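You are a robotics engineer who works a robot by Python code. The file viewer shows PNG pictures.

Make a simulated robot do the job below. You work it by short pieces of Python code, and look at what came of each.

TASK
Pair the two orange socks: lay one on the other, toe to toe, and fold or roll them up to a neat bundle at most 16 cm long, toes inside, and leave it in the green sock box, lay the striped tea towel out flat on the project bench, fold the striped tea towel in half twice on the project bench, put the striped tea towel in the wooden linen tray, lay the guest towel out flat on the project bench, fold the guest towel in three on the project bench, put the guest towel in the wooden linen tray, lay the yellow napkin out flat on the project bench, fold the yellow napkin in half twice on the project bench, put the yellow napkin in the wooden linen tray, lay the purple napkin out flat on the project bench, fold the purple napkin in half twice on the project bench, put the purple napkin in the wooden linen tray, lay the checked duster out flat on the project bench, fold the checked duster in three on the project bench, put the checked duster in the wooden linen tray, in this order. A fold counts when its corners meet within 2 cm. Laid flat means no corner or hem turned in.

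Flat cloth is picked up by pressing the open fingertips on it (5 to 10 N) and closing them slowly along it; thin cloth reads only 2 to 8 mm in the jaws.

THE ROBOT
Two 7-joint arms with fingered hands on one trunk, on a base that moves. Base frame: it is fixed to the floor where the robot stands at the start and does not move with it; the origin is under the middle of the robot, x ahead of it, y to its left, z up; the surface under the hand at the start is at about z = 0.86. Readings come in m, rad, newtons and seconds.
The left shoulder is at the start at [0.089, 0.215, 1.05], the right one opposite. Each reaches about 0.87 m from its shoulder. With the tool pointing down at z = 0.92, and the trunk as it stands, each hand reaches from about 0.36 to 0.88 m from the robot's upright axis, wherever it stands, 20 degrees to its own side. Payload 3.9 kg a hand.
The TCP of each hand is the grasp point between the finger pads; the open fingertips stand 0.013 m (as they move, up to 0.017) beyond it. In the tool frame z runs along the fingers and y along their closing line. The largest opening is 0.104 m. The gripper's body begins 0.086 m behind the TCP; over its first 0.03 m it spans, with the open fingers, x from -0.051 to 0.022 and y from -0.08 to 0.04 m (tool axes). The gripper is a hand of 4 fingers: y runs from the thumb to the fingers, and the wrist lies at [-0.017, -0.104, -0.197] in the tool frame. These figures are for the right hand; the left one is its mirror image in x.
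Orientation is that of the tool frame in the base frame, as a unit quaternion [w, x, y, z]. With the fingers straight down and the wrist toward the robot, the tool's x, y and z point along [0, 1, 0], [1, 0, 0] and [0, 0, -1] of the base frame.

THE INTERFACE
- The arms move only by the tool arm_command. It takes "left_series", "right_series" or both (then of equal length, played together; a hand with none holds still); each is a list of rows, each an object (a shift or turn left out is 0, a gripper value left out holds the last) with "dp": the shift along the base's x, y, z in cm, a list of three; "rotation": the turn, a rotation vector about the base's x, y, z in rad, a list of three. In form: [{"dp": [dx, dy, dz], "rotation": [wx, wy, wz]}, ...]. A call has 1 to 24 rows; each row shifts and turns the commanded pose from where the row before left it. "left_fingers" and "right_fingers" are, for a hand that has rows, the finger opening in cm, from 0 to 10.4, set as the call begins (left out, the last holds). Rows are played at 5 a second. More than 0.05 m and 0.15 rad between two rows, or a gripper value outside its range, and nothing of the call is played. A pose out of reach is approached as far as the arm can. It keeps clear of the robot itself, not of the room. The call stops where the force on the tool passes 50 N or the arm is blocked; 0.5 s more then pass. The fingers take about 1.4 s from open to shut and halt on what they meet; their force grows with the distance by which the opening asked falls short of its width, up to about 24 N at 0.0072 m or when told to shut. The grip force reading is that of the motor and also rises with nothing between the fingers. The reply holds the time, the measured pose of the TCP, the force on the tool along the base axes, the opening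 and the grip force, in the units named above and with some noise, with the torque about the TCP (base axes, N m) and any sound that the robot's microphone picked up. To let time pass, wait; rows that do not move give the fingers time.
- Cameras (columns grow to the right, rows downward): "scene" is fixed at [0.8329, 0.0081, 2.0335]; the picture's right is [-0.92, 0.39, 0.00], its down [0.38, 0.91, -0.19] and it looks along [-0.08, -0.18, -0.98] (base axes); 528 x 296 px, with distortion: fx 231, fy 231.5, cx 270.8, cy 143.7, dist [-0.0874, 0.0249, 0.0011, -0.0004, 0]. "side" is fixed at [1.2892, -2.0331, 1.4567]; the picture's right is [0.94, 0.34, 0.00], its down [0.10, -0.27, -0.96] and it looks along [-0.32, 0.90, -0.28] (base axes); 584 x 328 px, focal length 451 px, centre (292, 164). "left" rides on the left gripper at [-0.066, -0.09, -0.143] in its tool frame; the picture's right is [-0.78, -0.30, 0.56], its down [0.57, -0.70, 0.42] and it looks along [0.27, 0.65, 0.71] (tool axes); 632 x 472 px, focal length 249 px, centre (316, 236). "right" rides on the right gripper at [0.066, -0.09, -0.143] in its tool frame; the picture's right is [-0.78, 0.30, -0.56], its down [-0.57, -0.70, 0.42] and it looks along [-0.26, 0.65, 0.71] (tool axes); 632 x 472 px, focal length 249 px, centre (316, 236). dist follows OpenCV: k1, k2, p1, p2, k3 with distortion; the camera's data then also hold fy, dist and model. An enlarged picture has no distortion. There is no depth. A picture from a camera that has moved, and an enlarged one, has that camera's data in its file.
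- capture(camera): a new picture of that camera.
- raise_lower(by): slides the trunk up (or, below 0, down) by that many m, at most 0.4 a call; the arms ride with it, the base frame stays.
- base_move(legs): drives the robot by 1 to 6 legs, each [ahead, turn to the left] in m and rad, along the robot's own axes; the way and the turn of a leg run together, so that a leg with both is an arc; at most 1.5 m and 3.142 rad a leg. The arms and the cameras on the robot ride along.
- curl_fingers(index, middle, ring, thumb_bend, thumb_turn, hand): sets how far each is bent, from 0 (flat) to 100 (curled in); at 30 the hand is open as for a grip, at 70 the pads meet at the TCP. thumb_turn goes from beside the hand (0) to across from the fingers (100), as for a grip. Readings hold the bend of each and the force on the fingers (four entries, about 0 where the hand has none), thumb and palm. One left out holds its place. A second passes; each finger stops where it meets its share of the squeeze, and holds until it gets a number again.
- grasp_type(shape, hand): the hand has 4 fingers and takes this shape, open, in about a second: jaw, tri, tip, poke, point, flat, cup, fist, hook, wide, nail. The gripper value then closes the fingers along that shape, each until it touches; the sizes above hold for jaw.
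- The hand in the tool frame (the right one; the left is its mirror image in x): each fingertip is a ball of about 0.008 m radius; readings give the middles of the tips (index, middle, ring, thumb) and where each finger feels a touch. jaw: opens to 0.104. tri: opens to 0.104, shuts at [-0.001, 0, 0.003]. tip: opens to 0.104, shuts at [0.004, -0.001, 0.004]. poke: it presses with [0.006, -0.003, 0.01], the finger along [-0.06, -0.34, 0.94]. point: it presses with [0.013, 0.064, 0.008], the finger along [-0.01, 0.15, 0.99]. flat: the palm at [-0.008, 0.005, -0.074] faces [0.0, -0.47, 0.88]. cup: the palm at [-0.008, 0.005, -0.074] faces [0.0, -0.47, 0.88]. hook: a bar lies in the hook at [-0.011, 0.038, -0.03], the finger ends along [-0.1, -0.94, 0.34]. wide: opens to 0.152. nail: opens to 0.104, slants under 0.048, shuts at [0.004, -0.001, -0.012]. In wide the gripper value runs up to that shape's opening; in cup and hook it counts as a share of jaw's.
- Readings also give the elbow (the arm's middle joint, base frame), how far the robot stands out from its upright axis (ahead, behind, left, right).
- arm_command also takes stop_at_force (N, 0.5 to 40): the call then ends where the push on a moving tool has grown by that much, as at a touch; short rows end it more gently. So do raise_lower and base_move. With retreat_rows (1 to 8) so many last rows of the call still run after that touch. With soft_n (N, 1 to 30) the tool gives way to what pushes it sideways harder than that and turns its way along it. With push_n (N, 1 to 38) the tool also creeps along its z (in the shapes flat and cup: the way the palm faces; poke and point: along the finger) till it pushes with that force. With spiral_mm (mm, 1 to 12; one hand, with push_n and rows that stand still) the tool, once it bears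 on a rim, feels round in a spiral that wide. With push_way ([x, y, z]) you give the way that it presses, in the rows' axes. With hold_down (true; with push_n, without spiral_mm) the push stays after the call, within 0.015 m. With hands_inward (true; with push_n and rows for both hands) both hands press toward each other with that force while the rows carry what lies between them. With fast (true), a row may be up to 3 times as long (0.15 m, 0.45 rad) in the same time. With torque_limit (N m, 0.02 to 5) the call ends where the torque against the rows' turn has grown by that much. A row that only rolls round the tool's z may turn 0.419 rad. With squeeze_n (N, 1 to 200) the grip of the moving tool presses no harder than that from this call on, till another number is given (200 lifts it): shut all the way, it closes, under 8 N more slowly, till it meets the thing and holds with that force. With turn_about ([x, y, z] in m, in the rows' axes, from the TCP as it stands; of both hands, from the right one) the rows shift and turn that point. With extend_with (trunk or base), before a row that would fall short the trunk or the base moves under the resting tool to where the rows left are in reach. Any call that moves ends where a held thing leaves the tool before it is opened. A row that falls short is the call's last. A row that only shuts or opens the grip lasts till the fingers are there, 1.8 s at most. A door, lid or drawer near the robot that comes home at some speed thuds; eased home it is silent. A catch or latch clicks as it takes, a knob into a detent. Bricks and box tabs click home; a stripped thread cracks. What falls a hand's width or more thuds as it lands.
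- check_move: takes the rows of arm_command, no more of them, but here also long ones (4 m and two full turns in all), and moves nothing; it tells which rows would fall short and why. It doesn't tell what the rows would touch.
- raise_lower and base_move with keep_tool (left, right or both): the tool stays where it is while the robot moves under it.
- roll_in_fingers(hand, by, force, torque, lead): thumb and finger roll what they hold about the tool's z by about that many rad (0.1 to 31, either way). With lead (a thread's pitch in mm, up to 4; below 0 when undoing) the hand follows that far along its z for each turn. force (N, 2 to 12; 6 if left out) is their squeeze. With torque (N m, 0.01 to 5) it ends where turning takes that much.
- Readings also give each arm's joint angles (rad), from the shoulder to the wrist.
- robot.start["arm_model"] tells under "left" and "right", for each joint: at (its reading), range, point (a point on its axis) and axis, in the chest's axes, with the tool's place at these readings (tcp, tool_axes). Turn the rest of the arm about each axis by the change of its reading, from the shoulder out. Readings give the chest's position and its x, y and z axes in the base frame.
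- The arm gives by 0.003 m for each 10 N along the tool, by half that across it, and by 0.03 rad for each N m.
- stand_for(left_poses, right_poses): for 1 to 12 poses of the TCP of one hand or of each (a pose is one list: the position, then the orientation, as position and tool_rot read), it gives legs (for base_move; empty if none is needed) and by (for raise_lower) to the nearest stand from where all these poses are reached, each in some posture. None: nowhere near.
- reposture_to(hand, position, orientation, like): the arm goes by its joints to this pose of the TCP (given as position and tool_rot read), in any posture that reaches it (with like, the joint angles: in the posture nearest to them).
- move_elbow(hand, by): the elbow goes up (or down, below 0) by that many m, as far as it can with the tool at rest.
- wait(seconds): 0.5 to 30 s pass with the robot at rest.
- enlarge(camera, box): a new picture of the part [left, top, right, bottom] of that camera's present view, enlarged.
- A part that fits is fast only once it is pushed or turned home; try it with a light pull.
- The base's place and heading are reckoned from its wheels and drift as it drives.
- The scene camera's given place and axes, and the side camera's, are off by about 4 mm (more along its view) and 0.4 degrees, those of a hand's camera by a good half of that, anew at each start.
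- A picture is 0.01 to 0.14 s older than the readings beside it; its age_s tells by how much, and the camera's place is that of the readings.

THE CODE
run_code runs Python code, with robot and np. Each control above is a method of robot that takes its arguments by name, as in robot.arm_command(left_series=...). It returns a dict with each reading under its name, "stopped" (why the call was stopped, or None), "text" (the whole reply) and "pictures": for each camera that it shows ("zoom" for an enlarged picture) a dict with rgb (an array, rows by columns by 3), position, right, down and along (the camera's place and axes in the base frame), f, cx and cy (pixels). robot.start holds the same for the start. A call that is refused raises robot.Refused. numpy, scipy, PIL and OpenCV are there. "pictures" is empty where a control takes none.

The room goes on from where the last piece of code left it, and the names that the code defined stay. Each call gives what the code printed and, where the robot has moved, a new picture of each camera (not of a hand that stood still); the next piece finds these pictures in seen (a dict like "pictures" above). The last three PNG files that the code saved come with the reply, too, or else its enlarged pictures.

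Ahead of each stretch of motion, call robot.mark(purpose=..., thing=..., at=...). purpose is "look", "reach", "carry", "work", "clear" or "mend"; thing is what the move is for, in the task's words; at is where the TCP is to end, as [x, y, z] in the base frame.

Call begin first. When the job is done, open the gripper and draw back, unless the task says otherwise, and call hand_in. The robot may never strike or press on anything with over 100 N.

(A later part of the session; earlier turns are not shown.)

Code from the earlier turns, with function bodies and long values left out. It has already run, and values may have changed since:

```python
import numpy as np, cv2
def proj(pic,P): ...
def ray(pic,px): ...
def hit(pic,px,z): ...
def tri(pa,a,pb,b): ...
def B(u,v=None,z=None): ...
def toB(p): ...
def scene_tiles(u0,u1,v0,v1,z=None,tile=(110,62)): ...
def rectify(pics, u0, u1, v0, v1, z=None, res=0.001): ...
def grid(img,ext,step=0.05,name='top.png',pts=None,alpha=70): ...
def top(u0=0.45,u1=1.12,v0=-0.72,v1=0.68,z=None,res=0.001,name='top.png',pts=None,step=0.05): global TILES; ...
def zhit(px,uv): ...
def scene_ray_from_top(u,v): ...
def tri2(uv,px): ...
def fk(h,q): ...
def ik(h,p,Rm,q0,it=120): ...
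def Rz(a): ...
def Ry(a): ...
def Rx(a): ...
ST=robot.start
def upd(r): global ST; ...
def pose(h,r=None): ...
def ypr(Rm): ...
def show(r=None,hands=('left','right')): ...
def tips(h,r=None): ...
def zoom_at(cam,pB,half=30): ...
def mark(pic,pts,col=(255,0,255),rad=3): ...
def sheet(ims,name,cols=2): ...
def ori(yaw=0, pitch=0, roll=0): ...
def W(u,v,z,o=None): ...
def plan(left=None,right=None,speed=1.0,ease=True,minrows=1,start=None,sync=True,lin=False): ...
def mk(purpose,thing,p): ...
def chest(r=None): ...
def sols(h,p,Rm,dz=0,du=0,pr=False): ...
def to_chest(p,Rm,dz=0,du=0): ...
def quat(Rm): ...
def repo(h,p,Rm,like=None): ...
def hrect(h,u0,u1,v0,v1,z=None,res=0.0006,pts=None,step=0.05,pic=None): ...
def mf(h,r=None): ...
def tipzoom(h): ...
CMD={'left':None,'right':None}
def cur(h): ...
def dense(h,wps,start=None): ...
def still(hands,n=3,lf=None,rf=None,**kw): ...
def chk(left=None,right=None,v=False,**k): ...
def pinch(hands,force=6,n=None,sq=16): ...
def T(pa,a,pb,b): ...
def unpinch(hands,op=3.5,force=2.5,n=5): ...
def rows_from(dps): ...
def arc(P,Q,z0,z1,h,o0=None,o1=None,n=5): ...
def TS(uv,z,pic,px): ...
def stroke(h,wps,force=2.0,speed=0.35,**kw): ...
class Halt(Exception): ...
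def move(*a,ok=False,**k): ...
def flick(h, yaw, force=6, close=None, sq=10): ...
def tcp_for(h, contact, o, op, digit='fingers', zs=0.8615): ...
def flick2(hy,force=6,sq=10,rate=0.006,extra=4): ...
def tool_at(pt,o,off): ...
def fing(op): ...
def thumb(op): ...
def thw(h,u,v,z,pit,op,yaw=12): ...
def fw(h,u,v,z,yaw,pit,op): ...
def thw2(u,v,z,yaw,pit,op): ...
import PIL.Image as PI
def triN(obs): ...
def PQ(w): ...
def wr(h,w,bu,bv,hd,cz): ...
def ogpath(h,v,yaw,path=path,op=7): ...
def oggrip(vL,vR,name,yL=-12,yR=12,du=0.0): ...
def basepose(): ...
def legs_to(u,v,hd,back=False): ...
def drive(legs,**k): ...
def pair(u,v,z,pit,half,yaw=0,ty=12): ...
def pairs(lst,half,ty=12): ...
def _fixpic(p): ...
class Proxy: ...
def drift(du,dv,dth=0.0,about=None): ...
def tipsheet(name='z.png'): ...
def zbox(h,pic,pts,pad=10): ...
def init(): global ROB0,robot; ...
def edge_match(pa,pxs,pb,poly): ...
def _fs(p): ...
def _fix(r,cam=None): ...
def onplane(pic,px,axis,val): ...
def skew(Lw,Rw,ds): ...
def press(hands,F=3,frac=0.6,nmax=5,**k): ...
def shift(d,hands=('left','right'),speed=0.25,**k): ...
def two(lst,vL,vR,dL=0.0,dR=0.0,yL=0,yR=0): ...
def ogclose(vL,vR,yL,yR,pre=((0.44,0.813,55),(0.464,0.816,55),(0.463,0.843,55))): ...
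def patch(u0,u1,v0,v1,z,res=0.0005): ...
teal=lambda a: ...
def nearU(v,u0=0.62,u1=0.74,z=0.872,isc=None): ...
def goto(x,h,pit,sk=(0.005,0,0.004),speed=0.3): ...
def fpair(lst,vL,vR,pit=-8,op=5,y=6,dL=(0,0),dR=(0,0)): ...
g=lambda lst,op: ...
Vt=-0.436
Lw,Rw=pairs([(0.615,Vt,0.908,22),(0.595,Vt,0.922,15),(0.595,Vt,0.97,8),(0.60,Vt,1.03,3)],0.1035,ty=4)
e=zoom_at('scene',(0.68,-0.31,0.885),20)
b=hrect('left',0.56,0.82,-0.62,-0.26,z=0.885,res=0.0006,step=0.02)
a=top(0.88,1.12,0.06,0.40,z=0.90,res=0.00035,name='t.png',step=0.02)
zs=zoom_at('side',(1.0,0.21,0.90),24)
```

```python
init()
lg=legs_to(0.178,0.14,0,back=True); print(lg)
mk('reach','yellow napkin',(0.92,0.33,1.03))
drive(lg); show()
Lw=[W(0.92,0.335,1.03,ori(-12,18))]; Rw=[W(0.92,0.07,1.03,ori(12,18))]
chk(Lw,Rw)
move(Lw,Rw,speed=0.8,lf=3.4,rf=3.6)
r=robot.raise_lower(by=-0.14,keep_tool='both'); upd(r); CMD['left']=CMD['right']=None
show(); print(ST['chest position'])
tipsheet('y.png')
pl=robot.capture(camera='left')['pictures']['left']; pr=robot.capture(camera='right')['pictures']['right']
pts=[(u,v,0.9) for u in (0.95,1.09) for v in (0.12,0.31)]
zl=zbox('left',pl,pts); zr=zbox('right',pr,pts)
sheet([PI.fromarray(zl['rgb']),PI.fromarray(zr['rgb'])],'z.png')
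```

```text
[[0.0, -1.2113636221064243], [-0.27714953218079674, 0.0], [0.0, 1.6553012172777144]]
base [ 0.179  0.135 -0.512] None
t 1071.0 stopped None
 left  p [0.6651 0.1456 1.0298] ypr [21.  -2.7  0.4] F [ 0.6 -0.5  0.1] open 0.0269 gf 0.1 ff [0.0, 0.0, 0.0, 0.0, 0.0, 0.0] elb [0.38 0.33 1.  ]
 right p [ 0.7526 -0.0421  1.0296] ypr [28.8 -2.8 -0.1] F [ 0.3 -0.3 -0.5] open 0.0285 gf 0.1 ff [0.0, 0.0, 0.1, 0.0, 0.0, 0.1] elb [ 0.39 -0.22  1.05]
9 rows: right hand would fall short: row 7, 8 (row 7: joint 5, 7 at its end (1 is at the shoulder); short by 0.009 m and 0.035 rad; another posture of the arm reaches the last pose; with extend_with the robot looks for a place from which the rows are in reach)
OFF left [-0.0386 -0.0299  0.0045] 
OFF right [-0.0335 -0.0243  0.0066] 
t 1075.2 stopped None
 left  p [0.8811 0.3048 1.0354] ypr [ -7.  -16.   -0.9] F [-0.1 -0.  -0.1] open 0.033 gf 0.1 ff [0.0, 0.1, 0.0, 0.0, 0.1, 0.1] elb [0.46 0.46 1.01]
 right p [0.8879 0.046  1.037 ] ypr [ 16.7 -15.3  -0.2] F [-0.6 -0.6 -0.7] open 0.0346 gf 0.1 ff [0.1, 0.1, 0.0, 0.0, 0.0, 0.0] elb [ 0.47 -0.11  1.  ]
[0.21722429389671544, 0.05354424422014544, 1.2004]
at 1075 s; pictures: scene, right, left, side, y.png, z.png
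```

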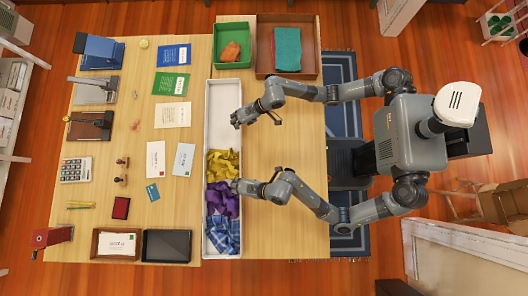

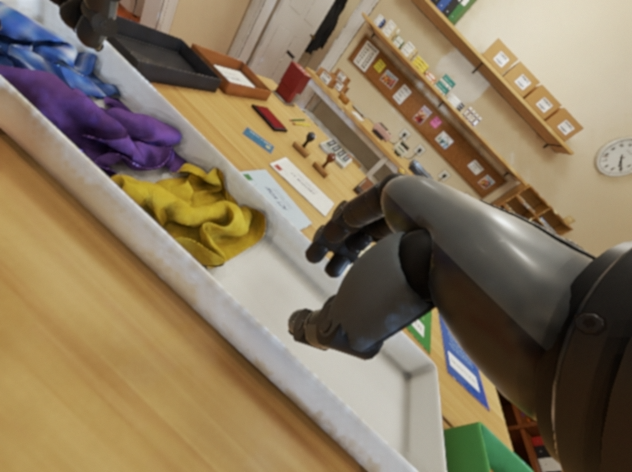

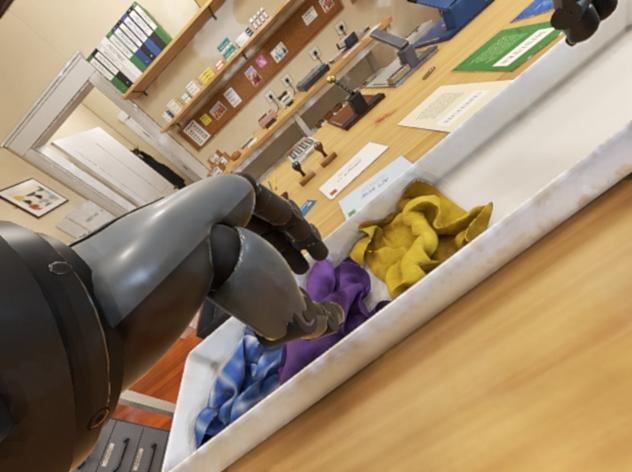

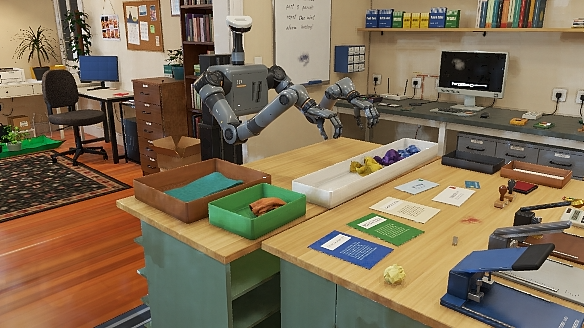

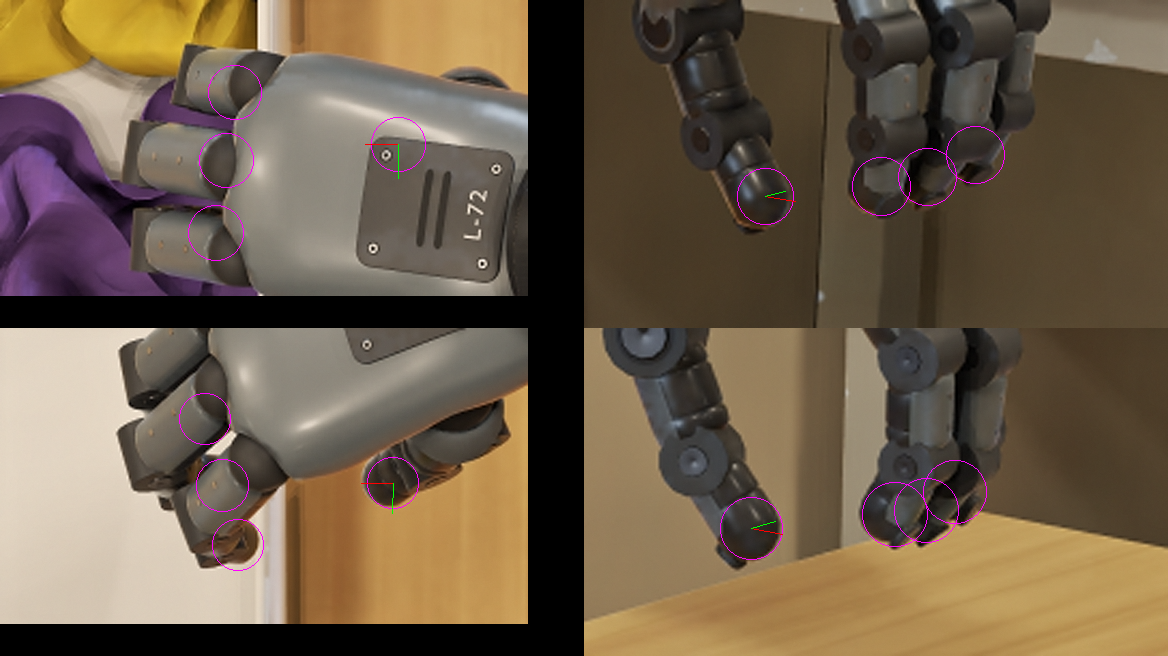

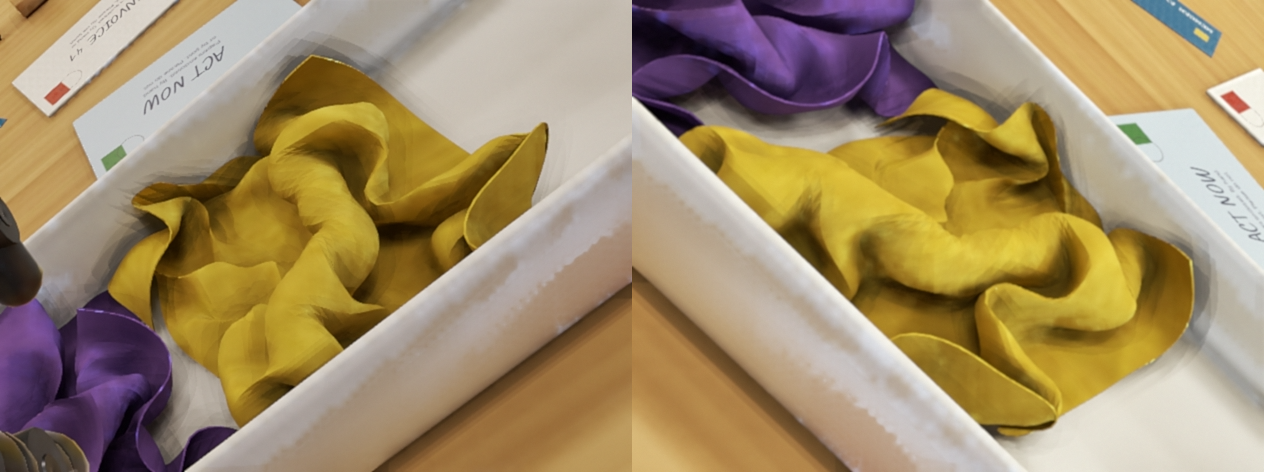

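```python
init()
print('FR',T(zl,(312,55),zr,(1192-632,262)),'FL',T(zl,(152,328),zr,(876-632,124)))
print(ST['right_joint angles'],ST['left_joint angles'])
p,R=pose('right'); print(sols('right',np.array([0.92,0.07,1.03]),ori(12,18),pr=True))
pts=[(u,v,z) for u in (1.02,1.09) for v in (0.12,0.19) for z in (0.87,0.92)]
a=zbox('left',pl,pts,2); b=zbox('right',pr,pts,2)
pts=[(u,v,z) for u in (1.02,1.09) for v in (0.24,0.31) for z in (0.87,0.92)]
c=zbox('left',pl,pts,2); d=zbox('right',pr,pts,2)
sheet([PI.fromarray(x['rgb']) for x in (a,b,c,d)],'z.png')
```

```text
FR (array([1.07 , 0.146, 0.915]), np.float64(0.0002)) FL (array([1.032, 0.291, 0.872]), np.float64(0.0021))
[0.726, 0.138, 0.089, 1.524, -2.859, 1.325, 3.005] [0.634, 0.508, -0.335, 1.761, 0.353, -1.285, 0.49]
   [ 0.79  0.2  -0.38  1.49  0.16 -1.19  0.43] elb [ 0.49 -0.11  1.02] margin 0.61 j 2
   [ 0.88  0.48 -0.66  1.53  0.36 -1.12  0.69] elb [ 0.5  -0.17  1.06] margin 0.88 j 2
   [ 1.02  0.68 -0.92  1.56  0.5  -1.02  0.9 ] elb [ 0.51 -0.21  1.11] margin 0.95 j 4
   [ 1.26  0.84 -1.27  1.59  0.61 -0.87  1.16] elb [ 0.52 -0.23  1.18] margin 0.92 j 4
   [ 0.94  0.58 -0.78  1.55  0.43 -1.07  0.8 ] elb [ 0.51 -0.19  1.08] margin 0.94 j 6
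   [ 1.04  0.7  -0.95  1.57  0.51 -1.    0.93] elb [ 0.51 -0.21  1.12] margin 0.94 j 4
[(np.float64(0.6058070164862237), array([ 0.79056217,  0.20437702, -0.3822439 ,  1.48533456,  0.1639144 ,
       -1.19282812,  0.42656823]), array([ 0.48627859, -0.10697975,  1.02177742])), (np.float64(0.8839193248645234), array([ 0.88468623,  0.48248932, -0.66255952,  1.53194982,  0.36258722,
       -1.11537042,  0.69243737]), array([ 0.5013398 , -0.17121084,  1.06195075])), (np.float64(0.9485686850641424), array([ 1.02168126,  0.67671674, -0.91765445,  1.56470131,  0.49575031,
       -1.01609411,  0.90489298]), array([ 0.51152469, -0.20806017,  1.1119837 ])), (np.float64(0.9187430490438269), array([ 1.25619848,  0.84057037, -1.27165129,  1.59452695,  0.60926274,
       -0.86809519,  1.15518454]), array([ 0.51967179, -0.22836191,  1.18198552])), (np.float64(0.9369879138075978), array([ 0.94473179,  0.58265801, -0.78338059,  1.54875002,  0.43133376,
       -1.07014209,  0.79735419]), array([ 0.50664701, -0.19136176,  1.08493534])), (np.float64(0.9445708690788857), array([ 1.04348491,  0.69873147, -0.95356724,  1.56869913,  0.5102833 ,
       -1.00124881,  0.93260349]), array([ 0.51261844, -0.21158872,  1.11923076]))]
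at 1075 s; pictures: z.png
```

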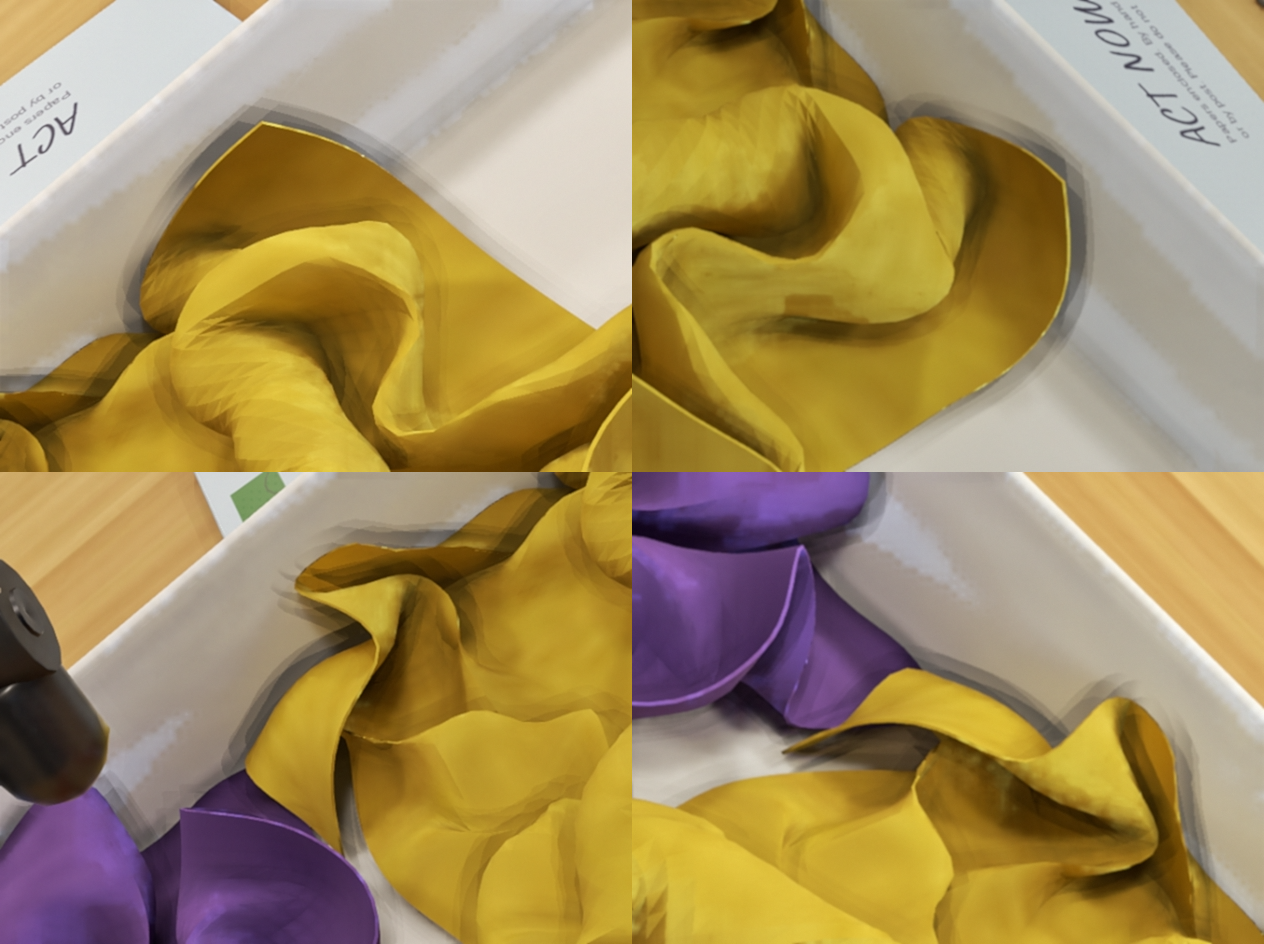

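```python
init()
mk('reach','yellow napkin',(0.90,0.0,1.06))
repo('right',np.array([0.89,-0.01,1.06]),ori(-6,22),[1.02,0.68,-0.92,1.56,0.5,-1.02,0.9]); CMD['left']=CMD['right']=None
print(ST['right_joint angles'])
drive([[0.0,0.2]])
cz=ST['chest position'][2]
r=robot.raise_lower(by=1.12-cz,keep_tool='both'); upd(r); CMD['left']=CMD['right']=None
show(); print(ST['chest position'],r['stopped'])
o=ori(-4,32)
tb=np.array([1.0765,0.158,0.902])  # index ball target
def tcp_index(h,ball,o,op):
    sg=1 if h=='right' else -1
    return np.array(ball)-o@np.array([0.0095*sg,op/200+0.008,0.004])
tgt=tcp_index('right',tb,o,2.6); print(tgt)
Rw=[W(*(tgt+np.array([-0.05,-0.035,0.075])),o),W(*(tgt+np.array([-0.004,-0.028,0.028])),o)]
chk(None,Rw+[W(*tgt,o)])
```

```text
[0.894, 0.785, -0.813, 1.775, 0.281, -1.271, 1.133]
base [ 0.178  0.134 11.062] None
t 1083.5 stopped None
 left  p [0.8333 0.4435 1.0388] ypr [  4.5 -15.9  -0.7] F [-0.7 -0.2  0. ] open 0.033 gf 0.0 ff [0.1, 0.1, 0.0, 0.0, 0.0, 0.0] elb [0.42 0.52 0.97]
 right p [0.9043 0.1356 1.0658] ypr [  5.9 -22.1   0.1] F [-0.1 -0.4  0.5] open 0.0346 gf 0.1 ff [0.0, 0.0, 0.0, 0.0, 0.0, 0.0] elb [ 0.57 -0.17  1.05]
[0.21742429389671544, 0.054644244220145445, 1.1186] None
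[1.05595717 0.1499133  0.89426389]
at 1084 s; pictures: scene, right, left, side
```

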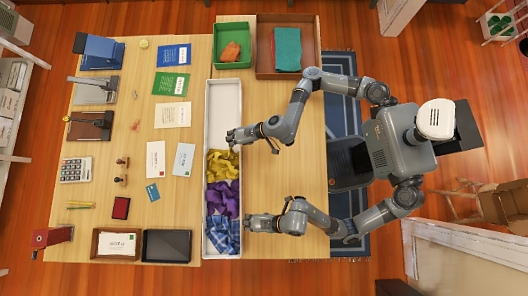

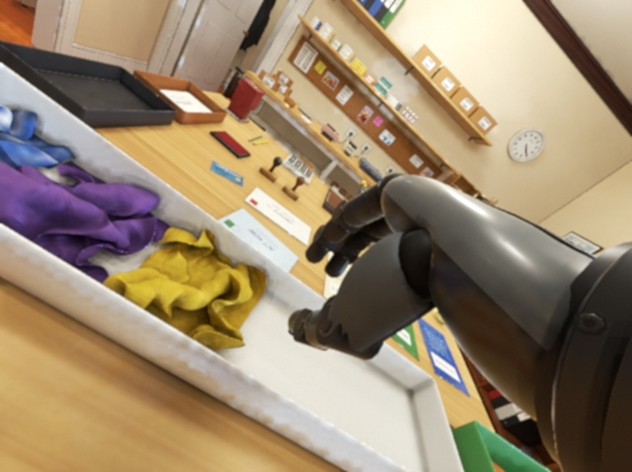

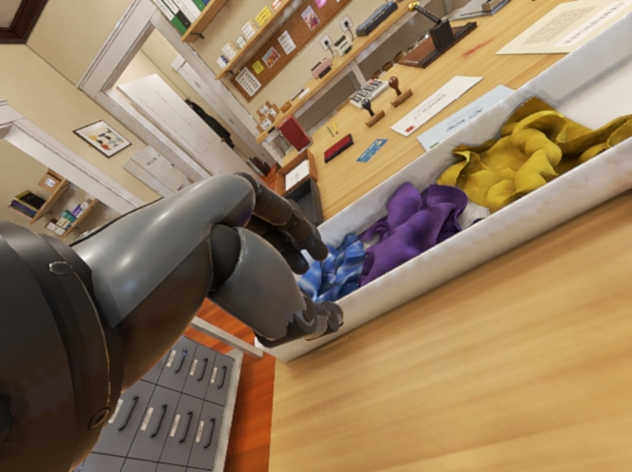

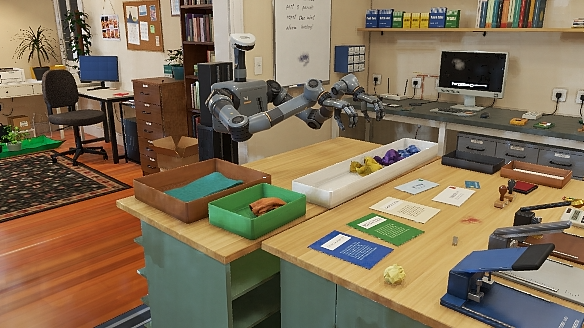

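```python
init()
import inspect
show()
print(tgt, Rw)
```

```text
t 1083.5 stopped None
 left  p [0.8333 0.4435 1.0388] ypr [  4.5 -15.9  -0.7] F [-0.7 -0.2  0. ] open 0.033 gf 0.0 ff [0.1, 0.1, 0.0, 0.0, 0.0, 0.0] elb [0.42 0.52 0.97]
 right p [0.9043 0.1356 1.0658] ypr [  5.9 -22.1   0.1] F [-0.1 -0.4  0.5] open 0.0346 gf 0.1 ff [0.0, 0.0, 0.0, 0.0, 0.0, 0.0] elb [ 0.57 -0.17  1.05]
[1.05595717 0.1499133  0.89426389] [(array([1.00595717, 0.1149133 , 0.96926389]), array([[ 0.06975647,  0.84598229,  0.52862841],
       [ 0.99756405, -0.05915684, -0.0369653 ],
       [ 0.        ,  0.52991926, -0.8480481 ]])), (array([1.05195717, 0.1219133 , 0.92226389]), array([[ 0.06975647,  0.84598229,  0.52862841],
       [ 0.99756405, -0.05915684, -0.0369653 ],
       [ 0.        ,  0.52991926, -0.8480481 ]]))]
at 1084 s; pictures: none, as the robot has not moved
```

```python
init()
pr=robot.capture(camera='right')['pictures']['right']; pl=robot.capture(camera='left')['pictures']['left']
sheet([PI.fromarray(pr['rgb']),PI.fromarray(pl['rgb'])],'hands.png')
top(0.45,1.15,-0.3,0.68,res=0.001,name='top.png')
z=zoom_at('side',(1.0,0.2,0.9),50)
PI.fromarray(z['rgb']).save('side.png')
```

```text
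at 1084 s; pictures: hands.png, top.png, side.png
```

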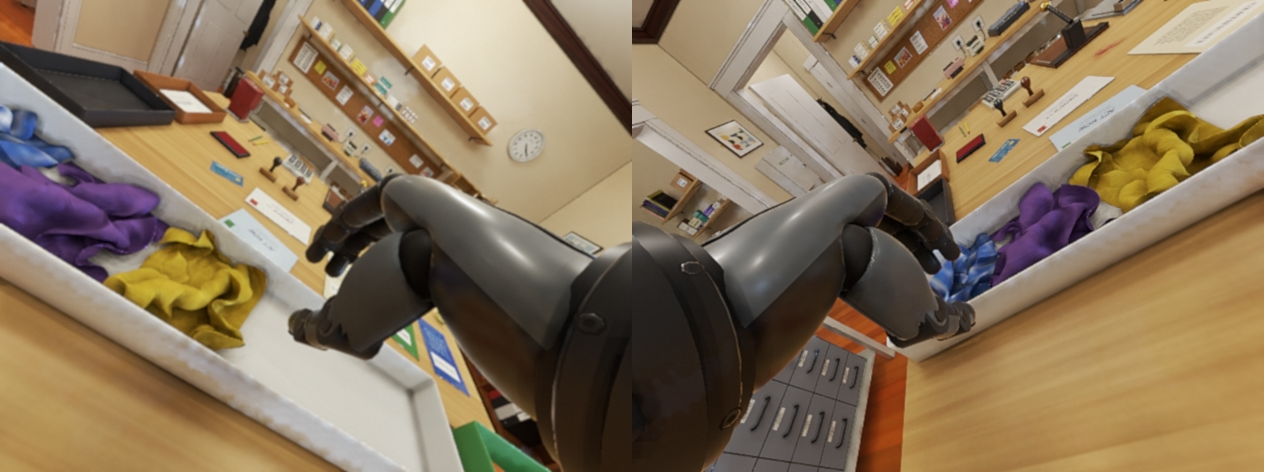

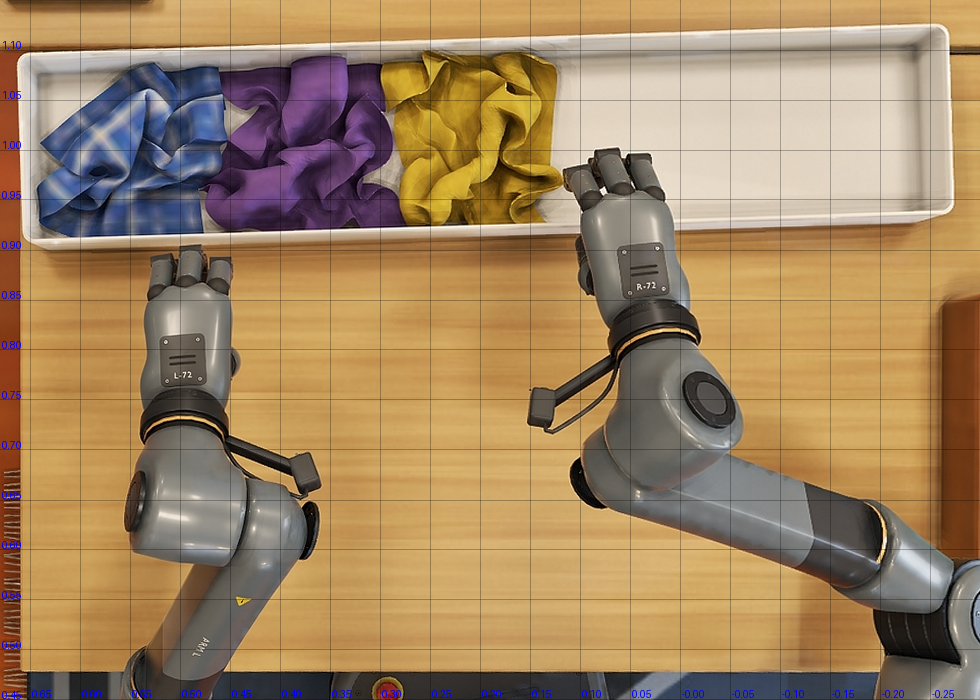

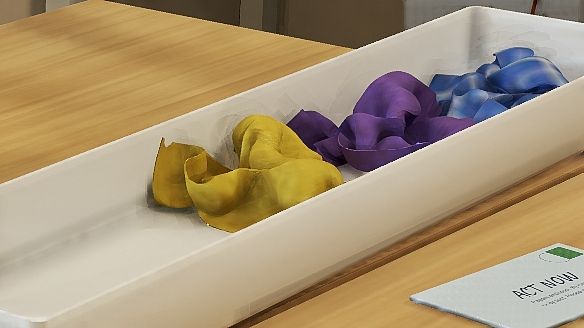

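```python
init()
chk(None,Rw)
mk('reach','yellow napkin',tgt)
r=move(None,Rw,rf=2.6,speed=0.7)
show(hands=['right'])
print(tips('right'))
z=zoom_at('side',(1.05,0.15,0.91),30)
pr=robot.capture(camera='right')['pictures']['right']
zr=zoom_at('right',(1.06,0.145,0.91),90)
zs=zoom_at('scene',(1.04,0.15,0.91),25)
sheet([PI.fromarray(z['rgb']),PI.fromarray(zr['rgb']),PI.fromarray(zs['rgb'])],'look.png')
```

```text
t 1085.4 stopped None
 right p [1.0502 0.1198 0.9208] ypr [ -4.2 -32.1   0.1] F [ 0.5 -0.7 -1.7] open 0.0243 gf 0.1 ff [0.0, 0.0, 0.1, 0.0, 0.0, 0.1] elb [ 0.58 -0.09  1.01]
[[1.07014887 0.12706746 0.92869282]
 [1.06956609 0.1074589  0.92848123]
 [1.06669008 0.08791262 0.93060999]
 [1.03343676 0.12051151 0.90651623]]
at 1085 s; pictures: scene, right, side, look.png
```

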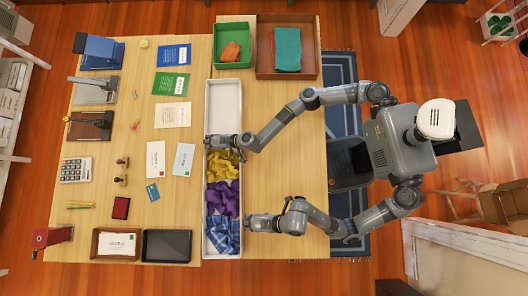

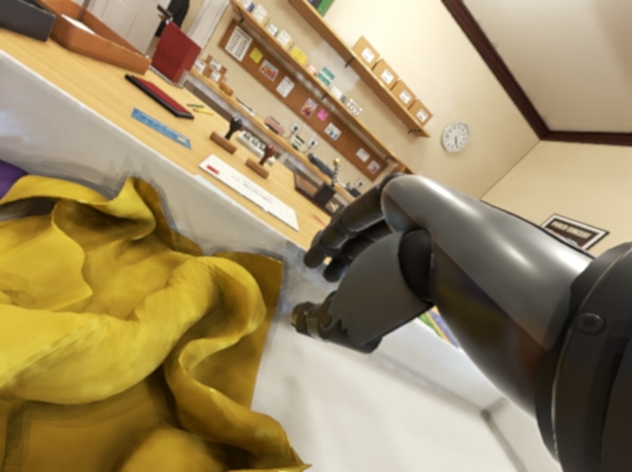

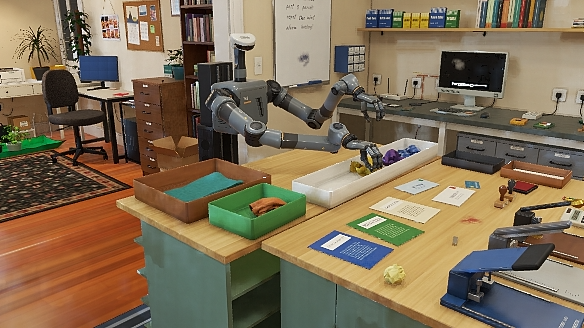

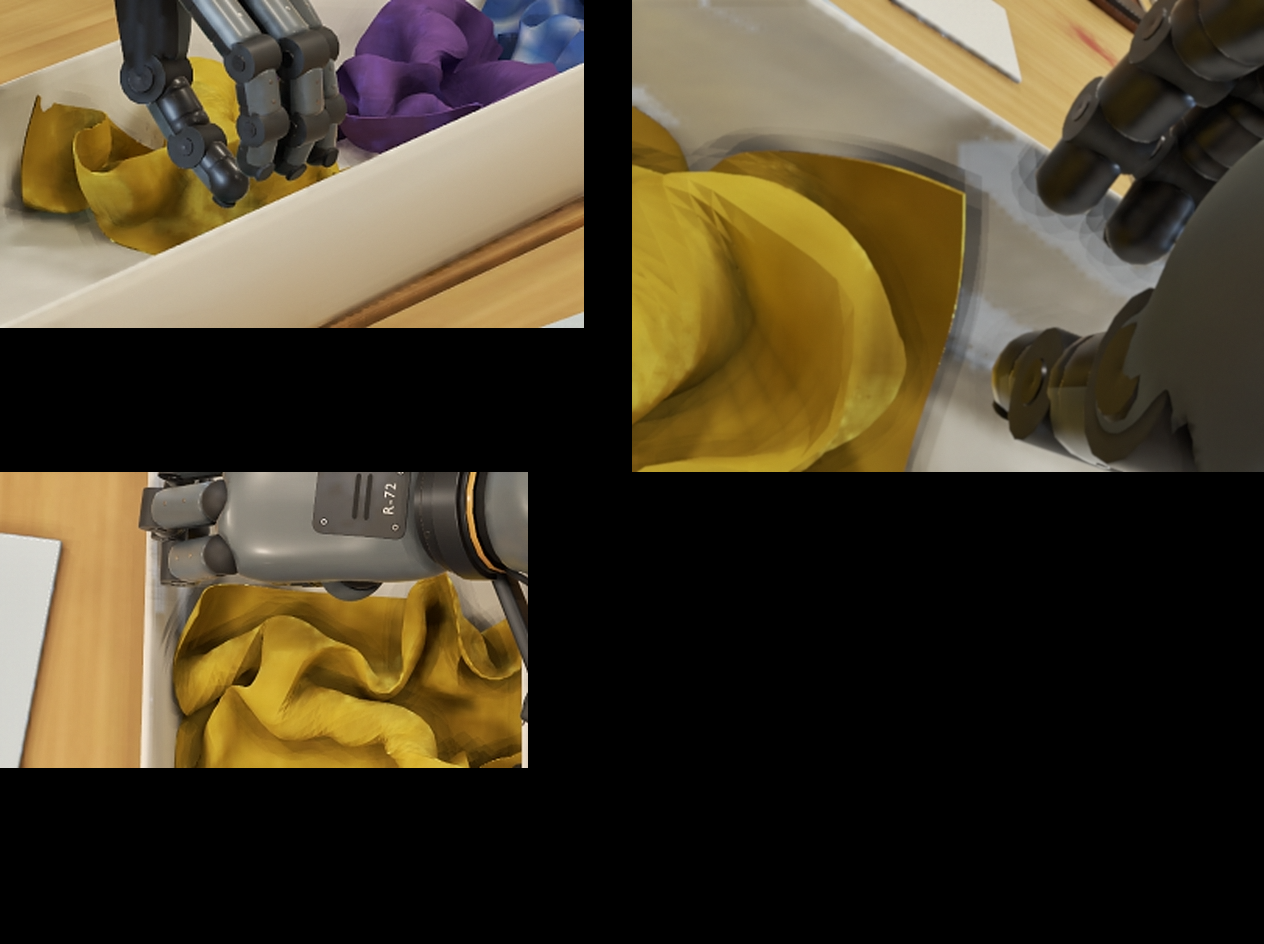

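```python
init()
print(T(zr,(332,193),zs,(203,115)))
print(edge_match(zr,[(330,230),(328,270),(318,325),(300,390),(280,460)],zs,[(203,115),(230,114),(300,121),(400,128)]))
print(edge_match(zr,[(290,178),(240,163),(190,155),(130,152)],zs,[(203,115),(190,140),(180,165),(175,195),(177,225)]))
```

```text
(array([1.072, 0.139, 0.914]), np.float64(0.0109))
[[1.074 0.135 0.905]
 [1.076 0.131 0.895]
 [1.067 0.129 0.887]
 [1.05  0.129 0.883]
 [1.033 0.13  0.879]]
[[1.08  0.152 0.908]
 [1.084 0.162 0.903]
 [1.086 0.172 0.897]
 [1.087 0.183 0.889]]
at 1085 s; pictures: none, as the robot has not moved
```

```python
init()
tipsheet('tips.png')
for u in (1.06,1.07,1.08): print(onplane(zr,(332,193),0,u))
for zz in (0.90,0.91,0.92): print(onplane(zs,(203,115),2,zz))
print(zs['rgb'].shape, zr['rgb'].shape)
```

```text
[1.06  0.149 0.92 ]
[1.07  0.145 0.916]
[1.08  0.142 0.911]
[1.075 0.131 0.9  ]
[1.072 0.133 0.91 ]
[1.069 0.135 0.92 ]
(296, 528, 3) (472, 632, 3)
at 1085 s; pictures: tips.png
```

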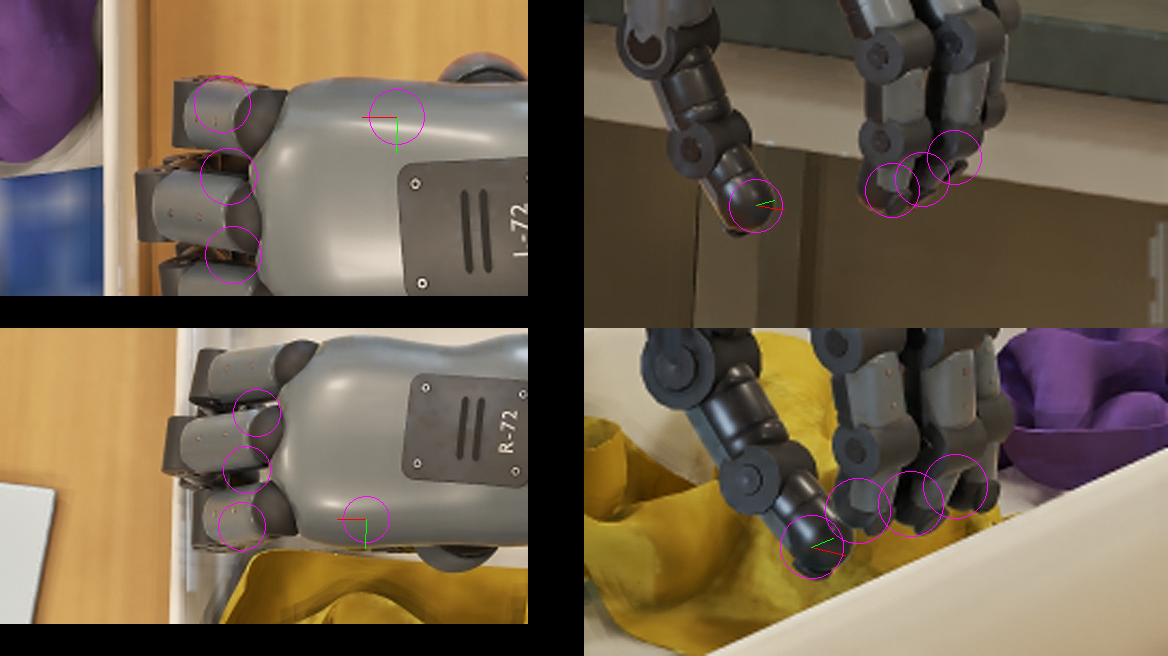

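```python
init()
o=ori(-4,32)
tgt=np.array([1.0575,0.145,0.895])
mk('reach','yellow napkin',tgt)
r=move(None,[W(1.057,0.127,0.908,o),W(*tgt,o)],speed=0.3,stop_at_force=5,ok=True)
show(hands=['right']); print(tips('right'))
z=zoom_at('side',(1.05,0.15,0.91),22)
zr=zoom_at('right',(1.06,0.145,0.90),90)
sheet([PI.fromarray(z['rgb']),PI.fromarray(zr['rgb'])],'look.png')
```

```text
t 1087.4 stopped None
 right p [1.0566 0.1465 0.8961] ypr [ -4.2 -32.1   0.2] F [-1.5 -1.6 -0.4] open 0.0246 gf 0.0 ff [0.0, 2.1, 0.0, 0.0, 0.0, 0.0] elb [ 0.58 -0.05  1.01]
[[1.07649125 0.15380206 0.90402653]
 [1.07359999 0.13405578 0.9048172 ]
 [1.07304875 0.11464266 0.90587872]
 [1.03980712 0.14726353 0.88179858]]
at 1087 s; pictures: scene, right, side, look.png
```

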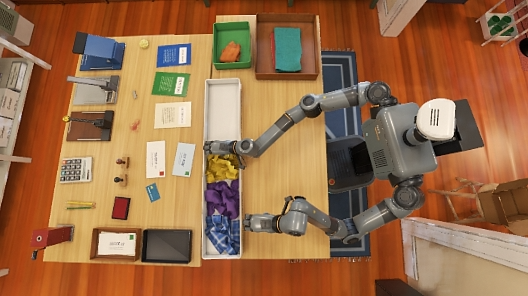

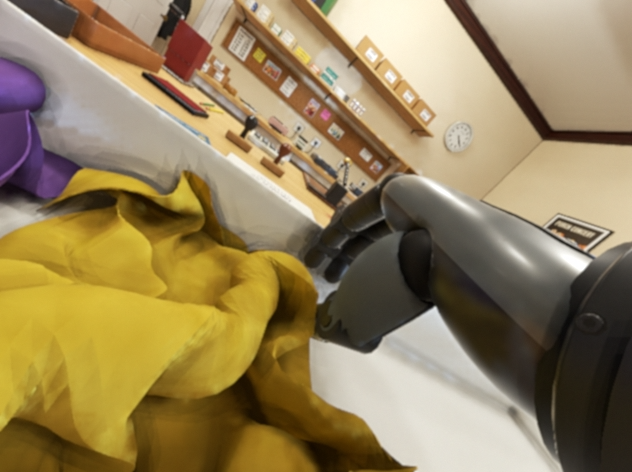

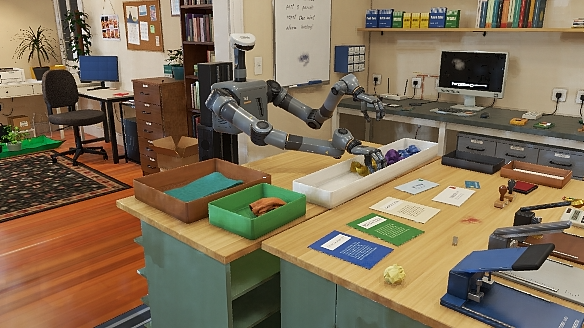

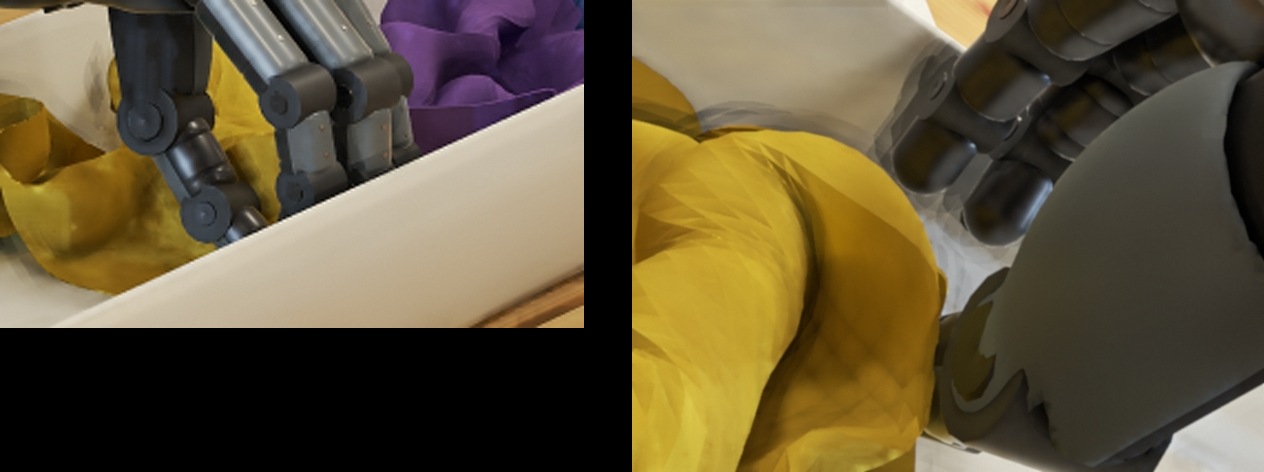

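```python
init()
zr2=zoom_at('right',(1.05,0.147,0.89),45)
zl=zoom_at('left',(1.05,0.15,0.895),30)
zs=zoom_at('scene',(1.05,0.16,0.90),16)
z=zoom_at('side',(1.04,0.15,0.90),12)
sheet([PI.fromarray(x['rgb']) for x in (zr2,zl,zs,z)],'look.png')
for v in (0.135,0.145,0.155): print(onplane(zr,(311,290),1,v))
print(proj(zr,B(*pose('right')[0]))[0])
```

```text
[1.065 0.135 0.886]
[1.048 0.145 0.895]
[1.031 0.155 0.905]
[302.80349085 258.33206598]
at 1087 s; pictures: look.png
```

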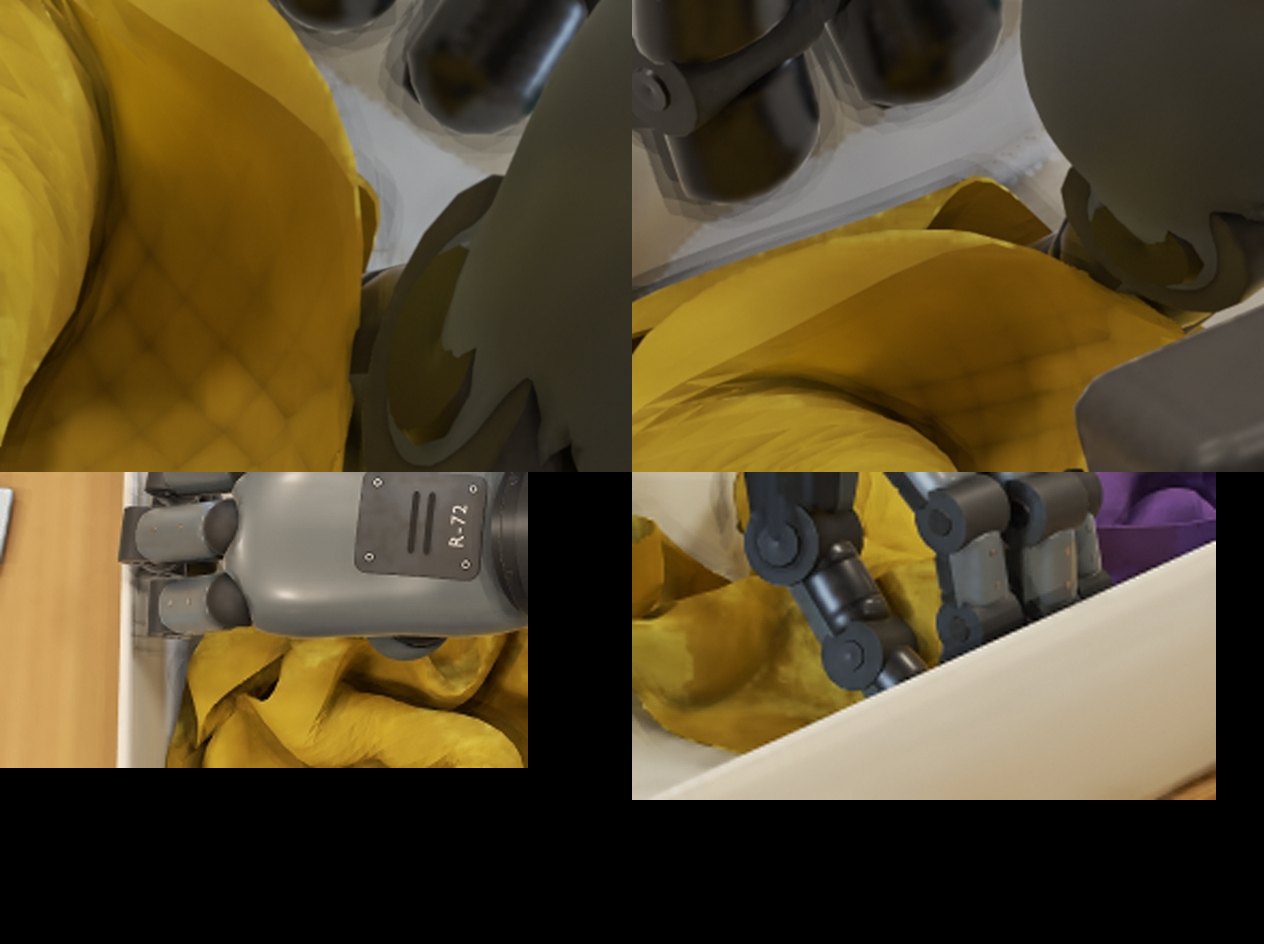

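```python
init()
print(edge_match(zr2,[(362,180),(378,210),(375,245),(366,268)],zl,[(300,225),(320,195),(348,180),(390,200),(425,232)]))
print(T(zr2,(372,195),zl,(348,180)), T(zr2,(366,268),zl,(425,232)))
print(edge_match(zr2,[(275,10),(325,90),(355,180),(360,280)],zl,[(30,290),(130,245),(270,232),(400,250),(480,290),(550,330)]))
print(tips('right'))
```

```text
[[1.066 0.139 0.89 ]
 [1.061 0.137 0.89 ]
 [1.054 0.139 0.89 ]
 [1.06  0.134 0.884]]
(array([1.068, 0.135, 0.888]), np.float64(0.0005)) (array([1.041, 0.146, 0.895]), np.float64(0.0004))
[[1.05  0.167 0.908]
 [1.037 0.164 0.91 ]
 [1.023 0.163 0.911]
 [1.011 0.164 0.911]]
[[1.07649125 0.15380206 0.90402653]
 [1.07359999 0.13405578 0.9048172 ]
 [1.07304875 0.11464266 0.90587872]
 [1.03980712 0.14726353 0.88179858]]
at 1087 s; pictures: none, as the robot has not moved
```

```python
init()
o=ori(-4,32)
mk('reach','yellow napkin',(1.056,0.144,0.889))
r=move(None,[W(1.056,0.144,0.889,o)],rf=0,squeeze_n=18,speed=0.2,minrows=2,hold=5)
show(hands=['right'])
if ST['right']['grip_force']<15 if isinstance(ST.get('right'),dict) and 'grip_force' in ST['right'] else False:
    still(['right'],2)
zr2=zoom_at('right',(1.055,0.147,0.892),45)
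zl=zoom_at('left',(1.05,0.15,0.895),30)
sheet([PI.fromarray(x['rgb']) for x in (zr2,zl)],'look.png')
```

```text
t 1089.3 stopped None
 right p [1.059  0.1443 0.8887] ypr [ -4.1 -32.1  -0.1] F [-0.7 -0.2  0.2] open 0.0 gf 17.8 ff [0.1, 0.0, 0.0, 0.0, 0.1, 0.1] elb [ 0.57 -0.05  1.01]
at 1089 s; pictures: scene, right, side, look.png
```

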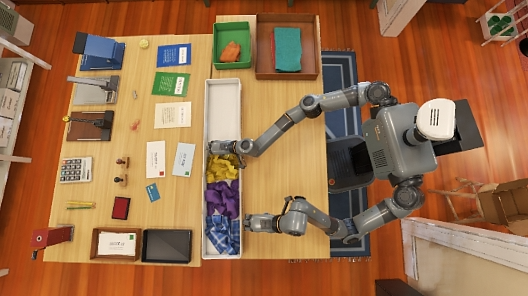

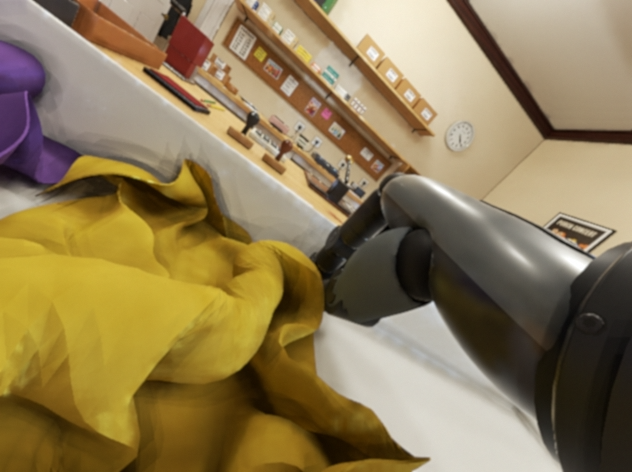

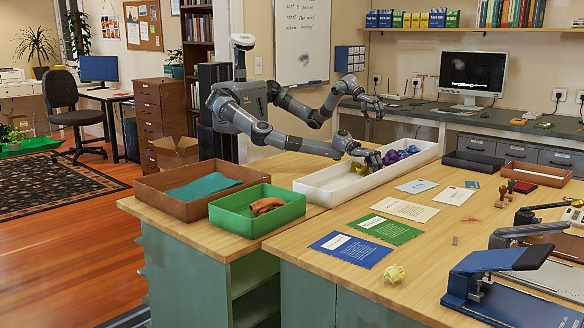

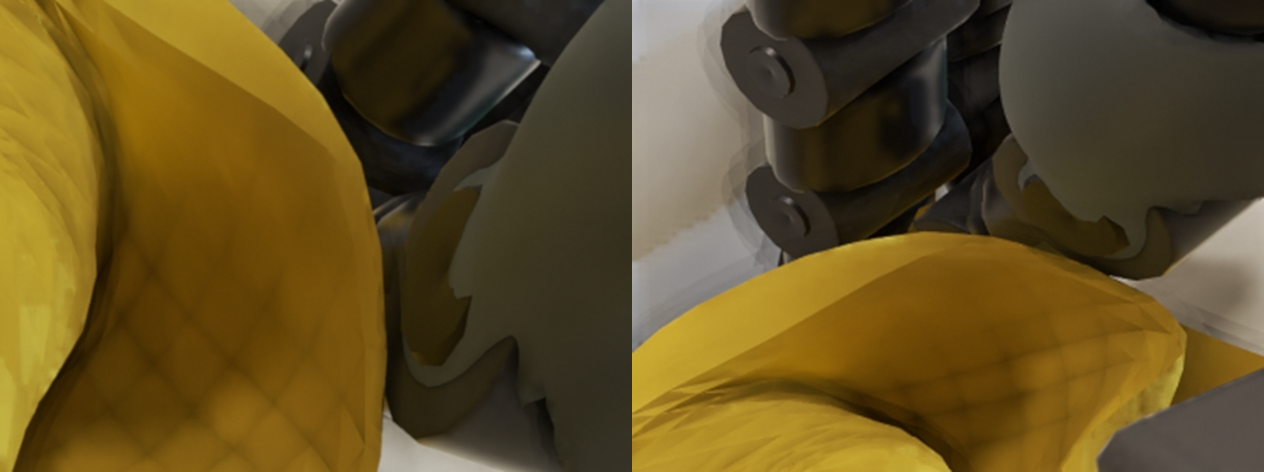

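```python
init()
o=ori(-4,28)
mk('mend','yellow napkin',(1.045,0.125,0.94))
r=move(None,[W(1.053,0.138,0.915,o),W(1.045,0.118,0.94,o)],speed=0.4)
show(hands=['right'])
zr=zoom_at('right',(1.055,0.147,0.885),70)
zl=zoom_at('left',(1.05,0.15,0.885),32)
zs=zoom_at('scene',(1.05,0.16,0.89),18)
z=zoom_at('side',(1.04,0.15,0.90),18)
sheet([PI.fromarray(x['rgb']) for x in (zr,zl,zs,z)],'look.png')
```

```text
t 1090.6 stopped None
 right p [1.0436 0.1188 0.9407] ypr [ -3.6 -27.7  -0.2] F [ 0.6 -0.4 -0.7] open 0.0 gf 17.5 ff [0.1, 0.0, 0.1, 0.0, 0.0, 0.1] elb [ 0.58 -0.09  1.02]
at 1091 s; pictures: scene, right, side, look.png
```

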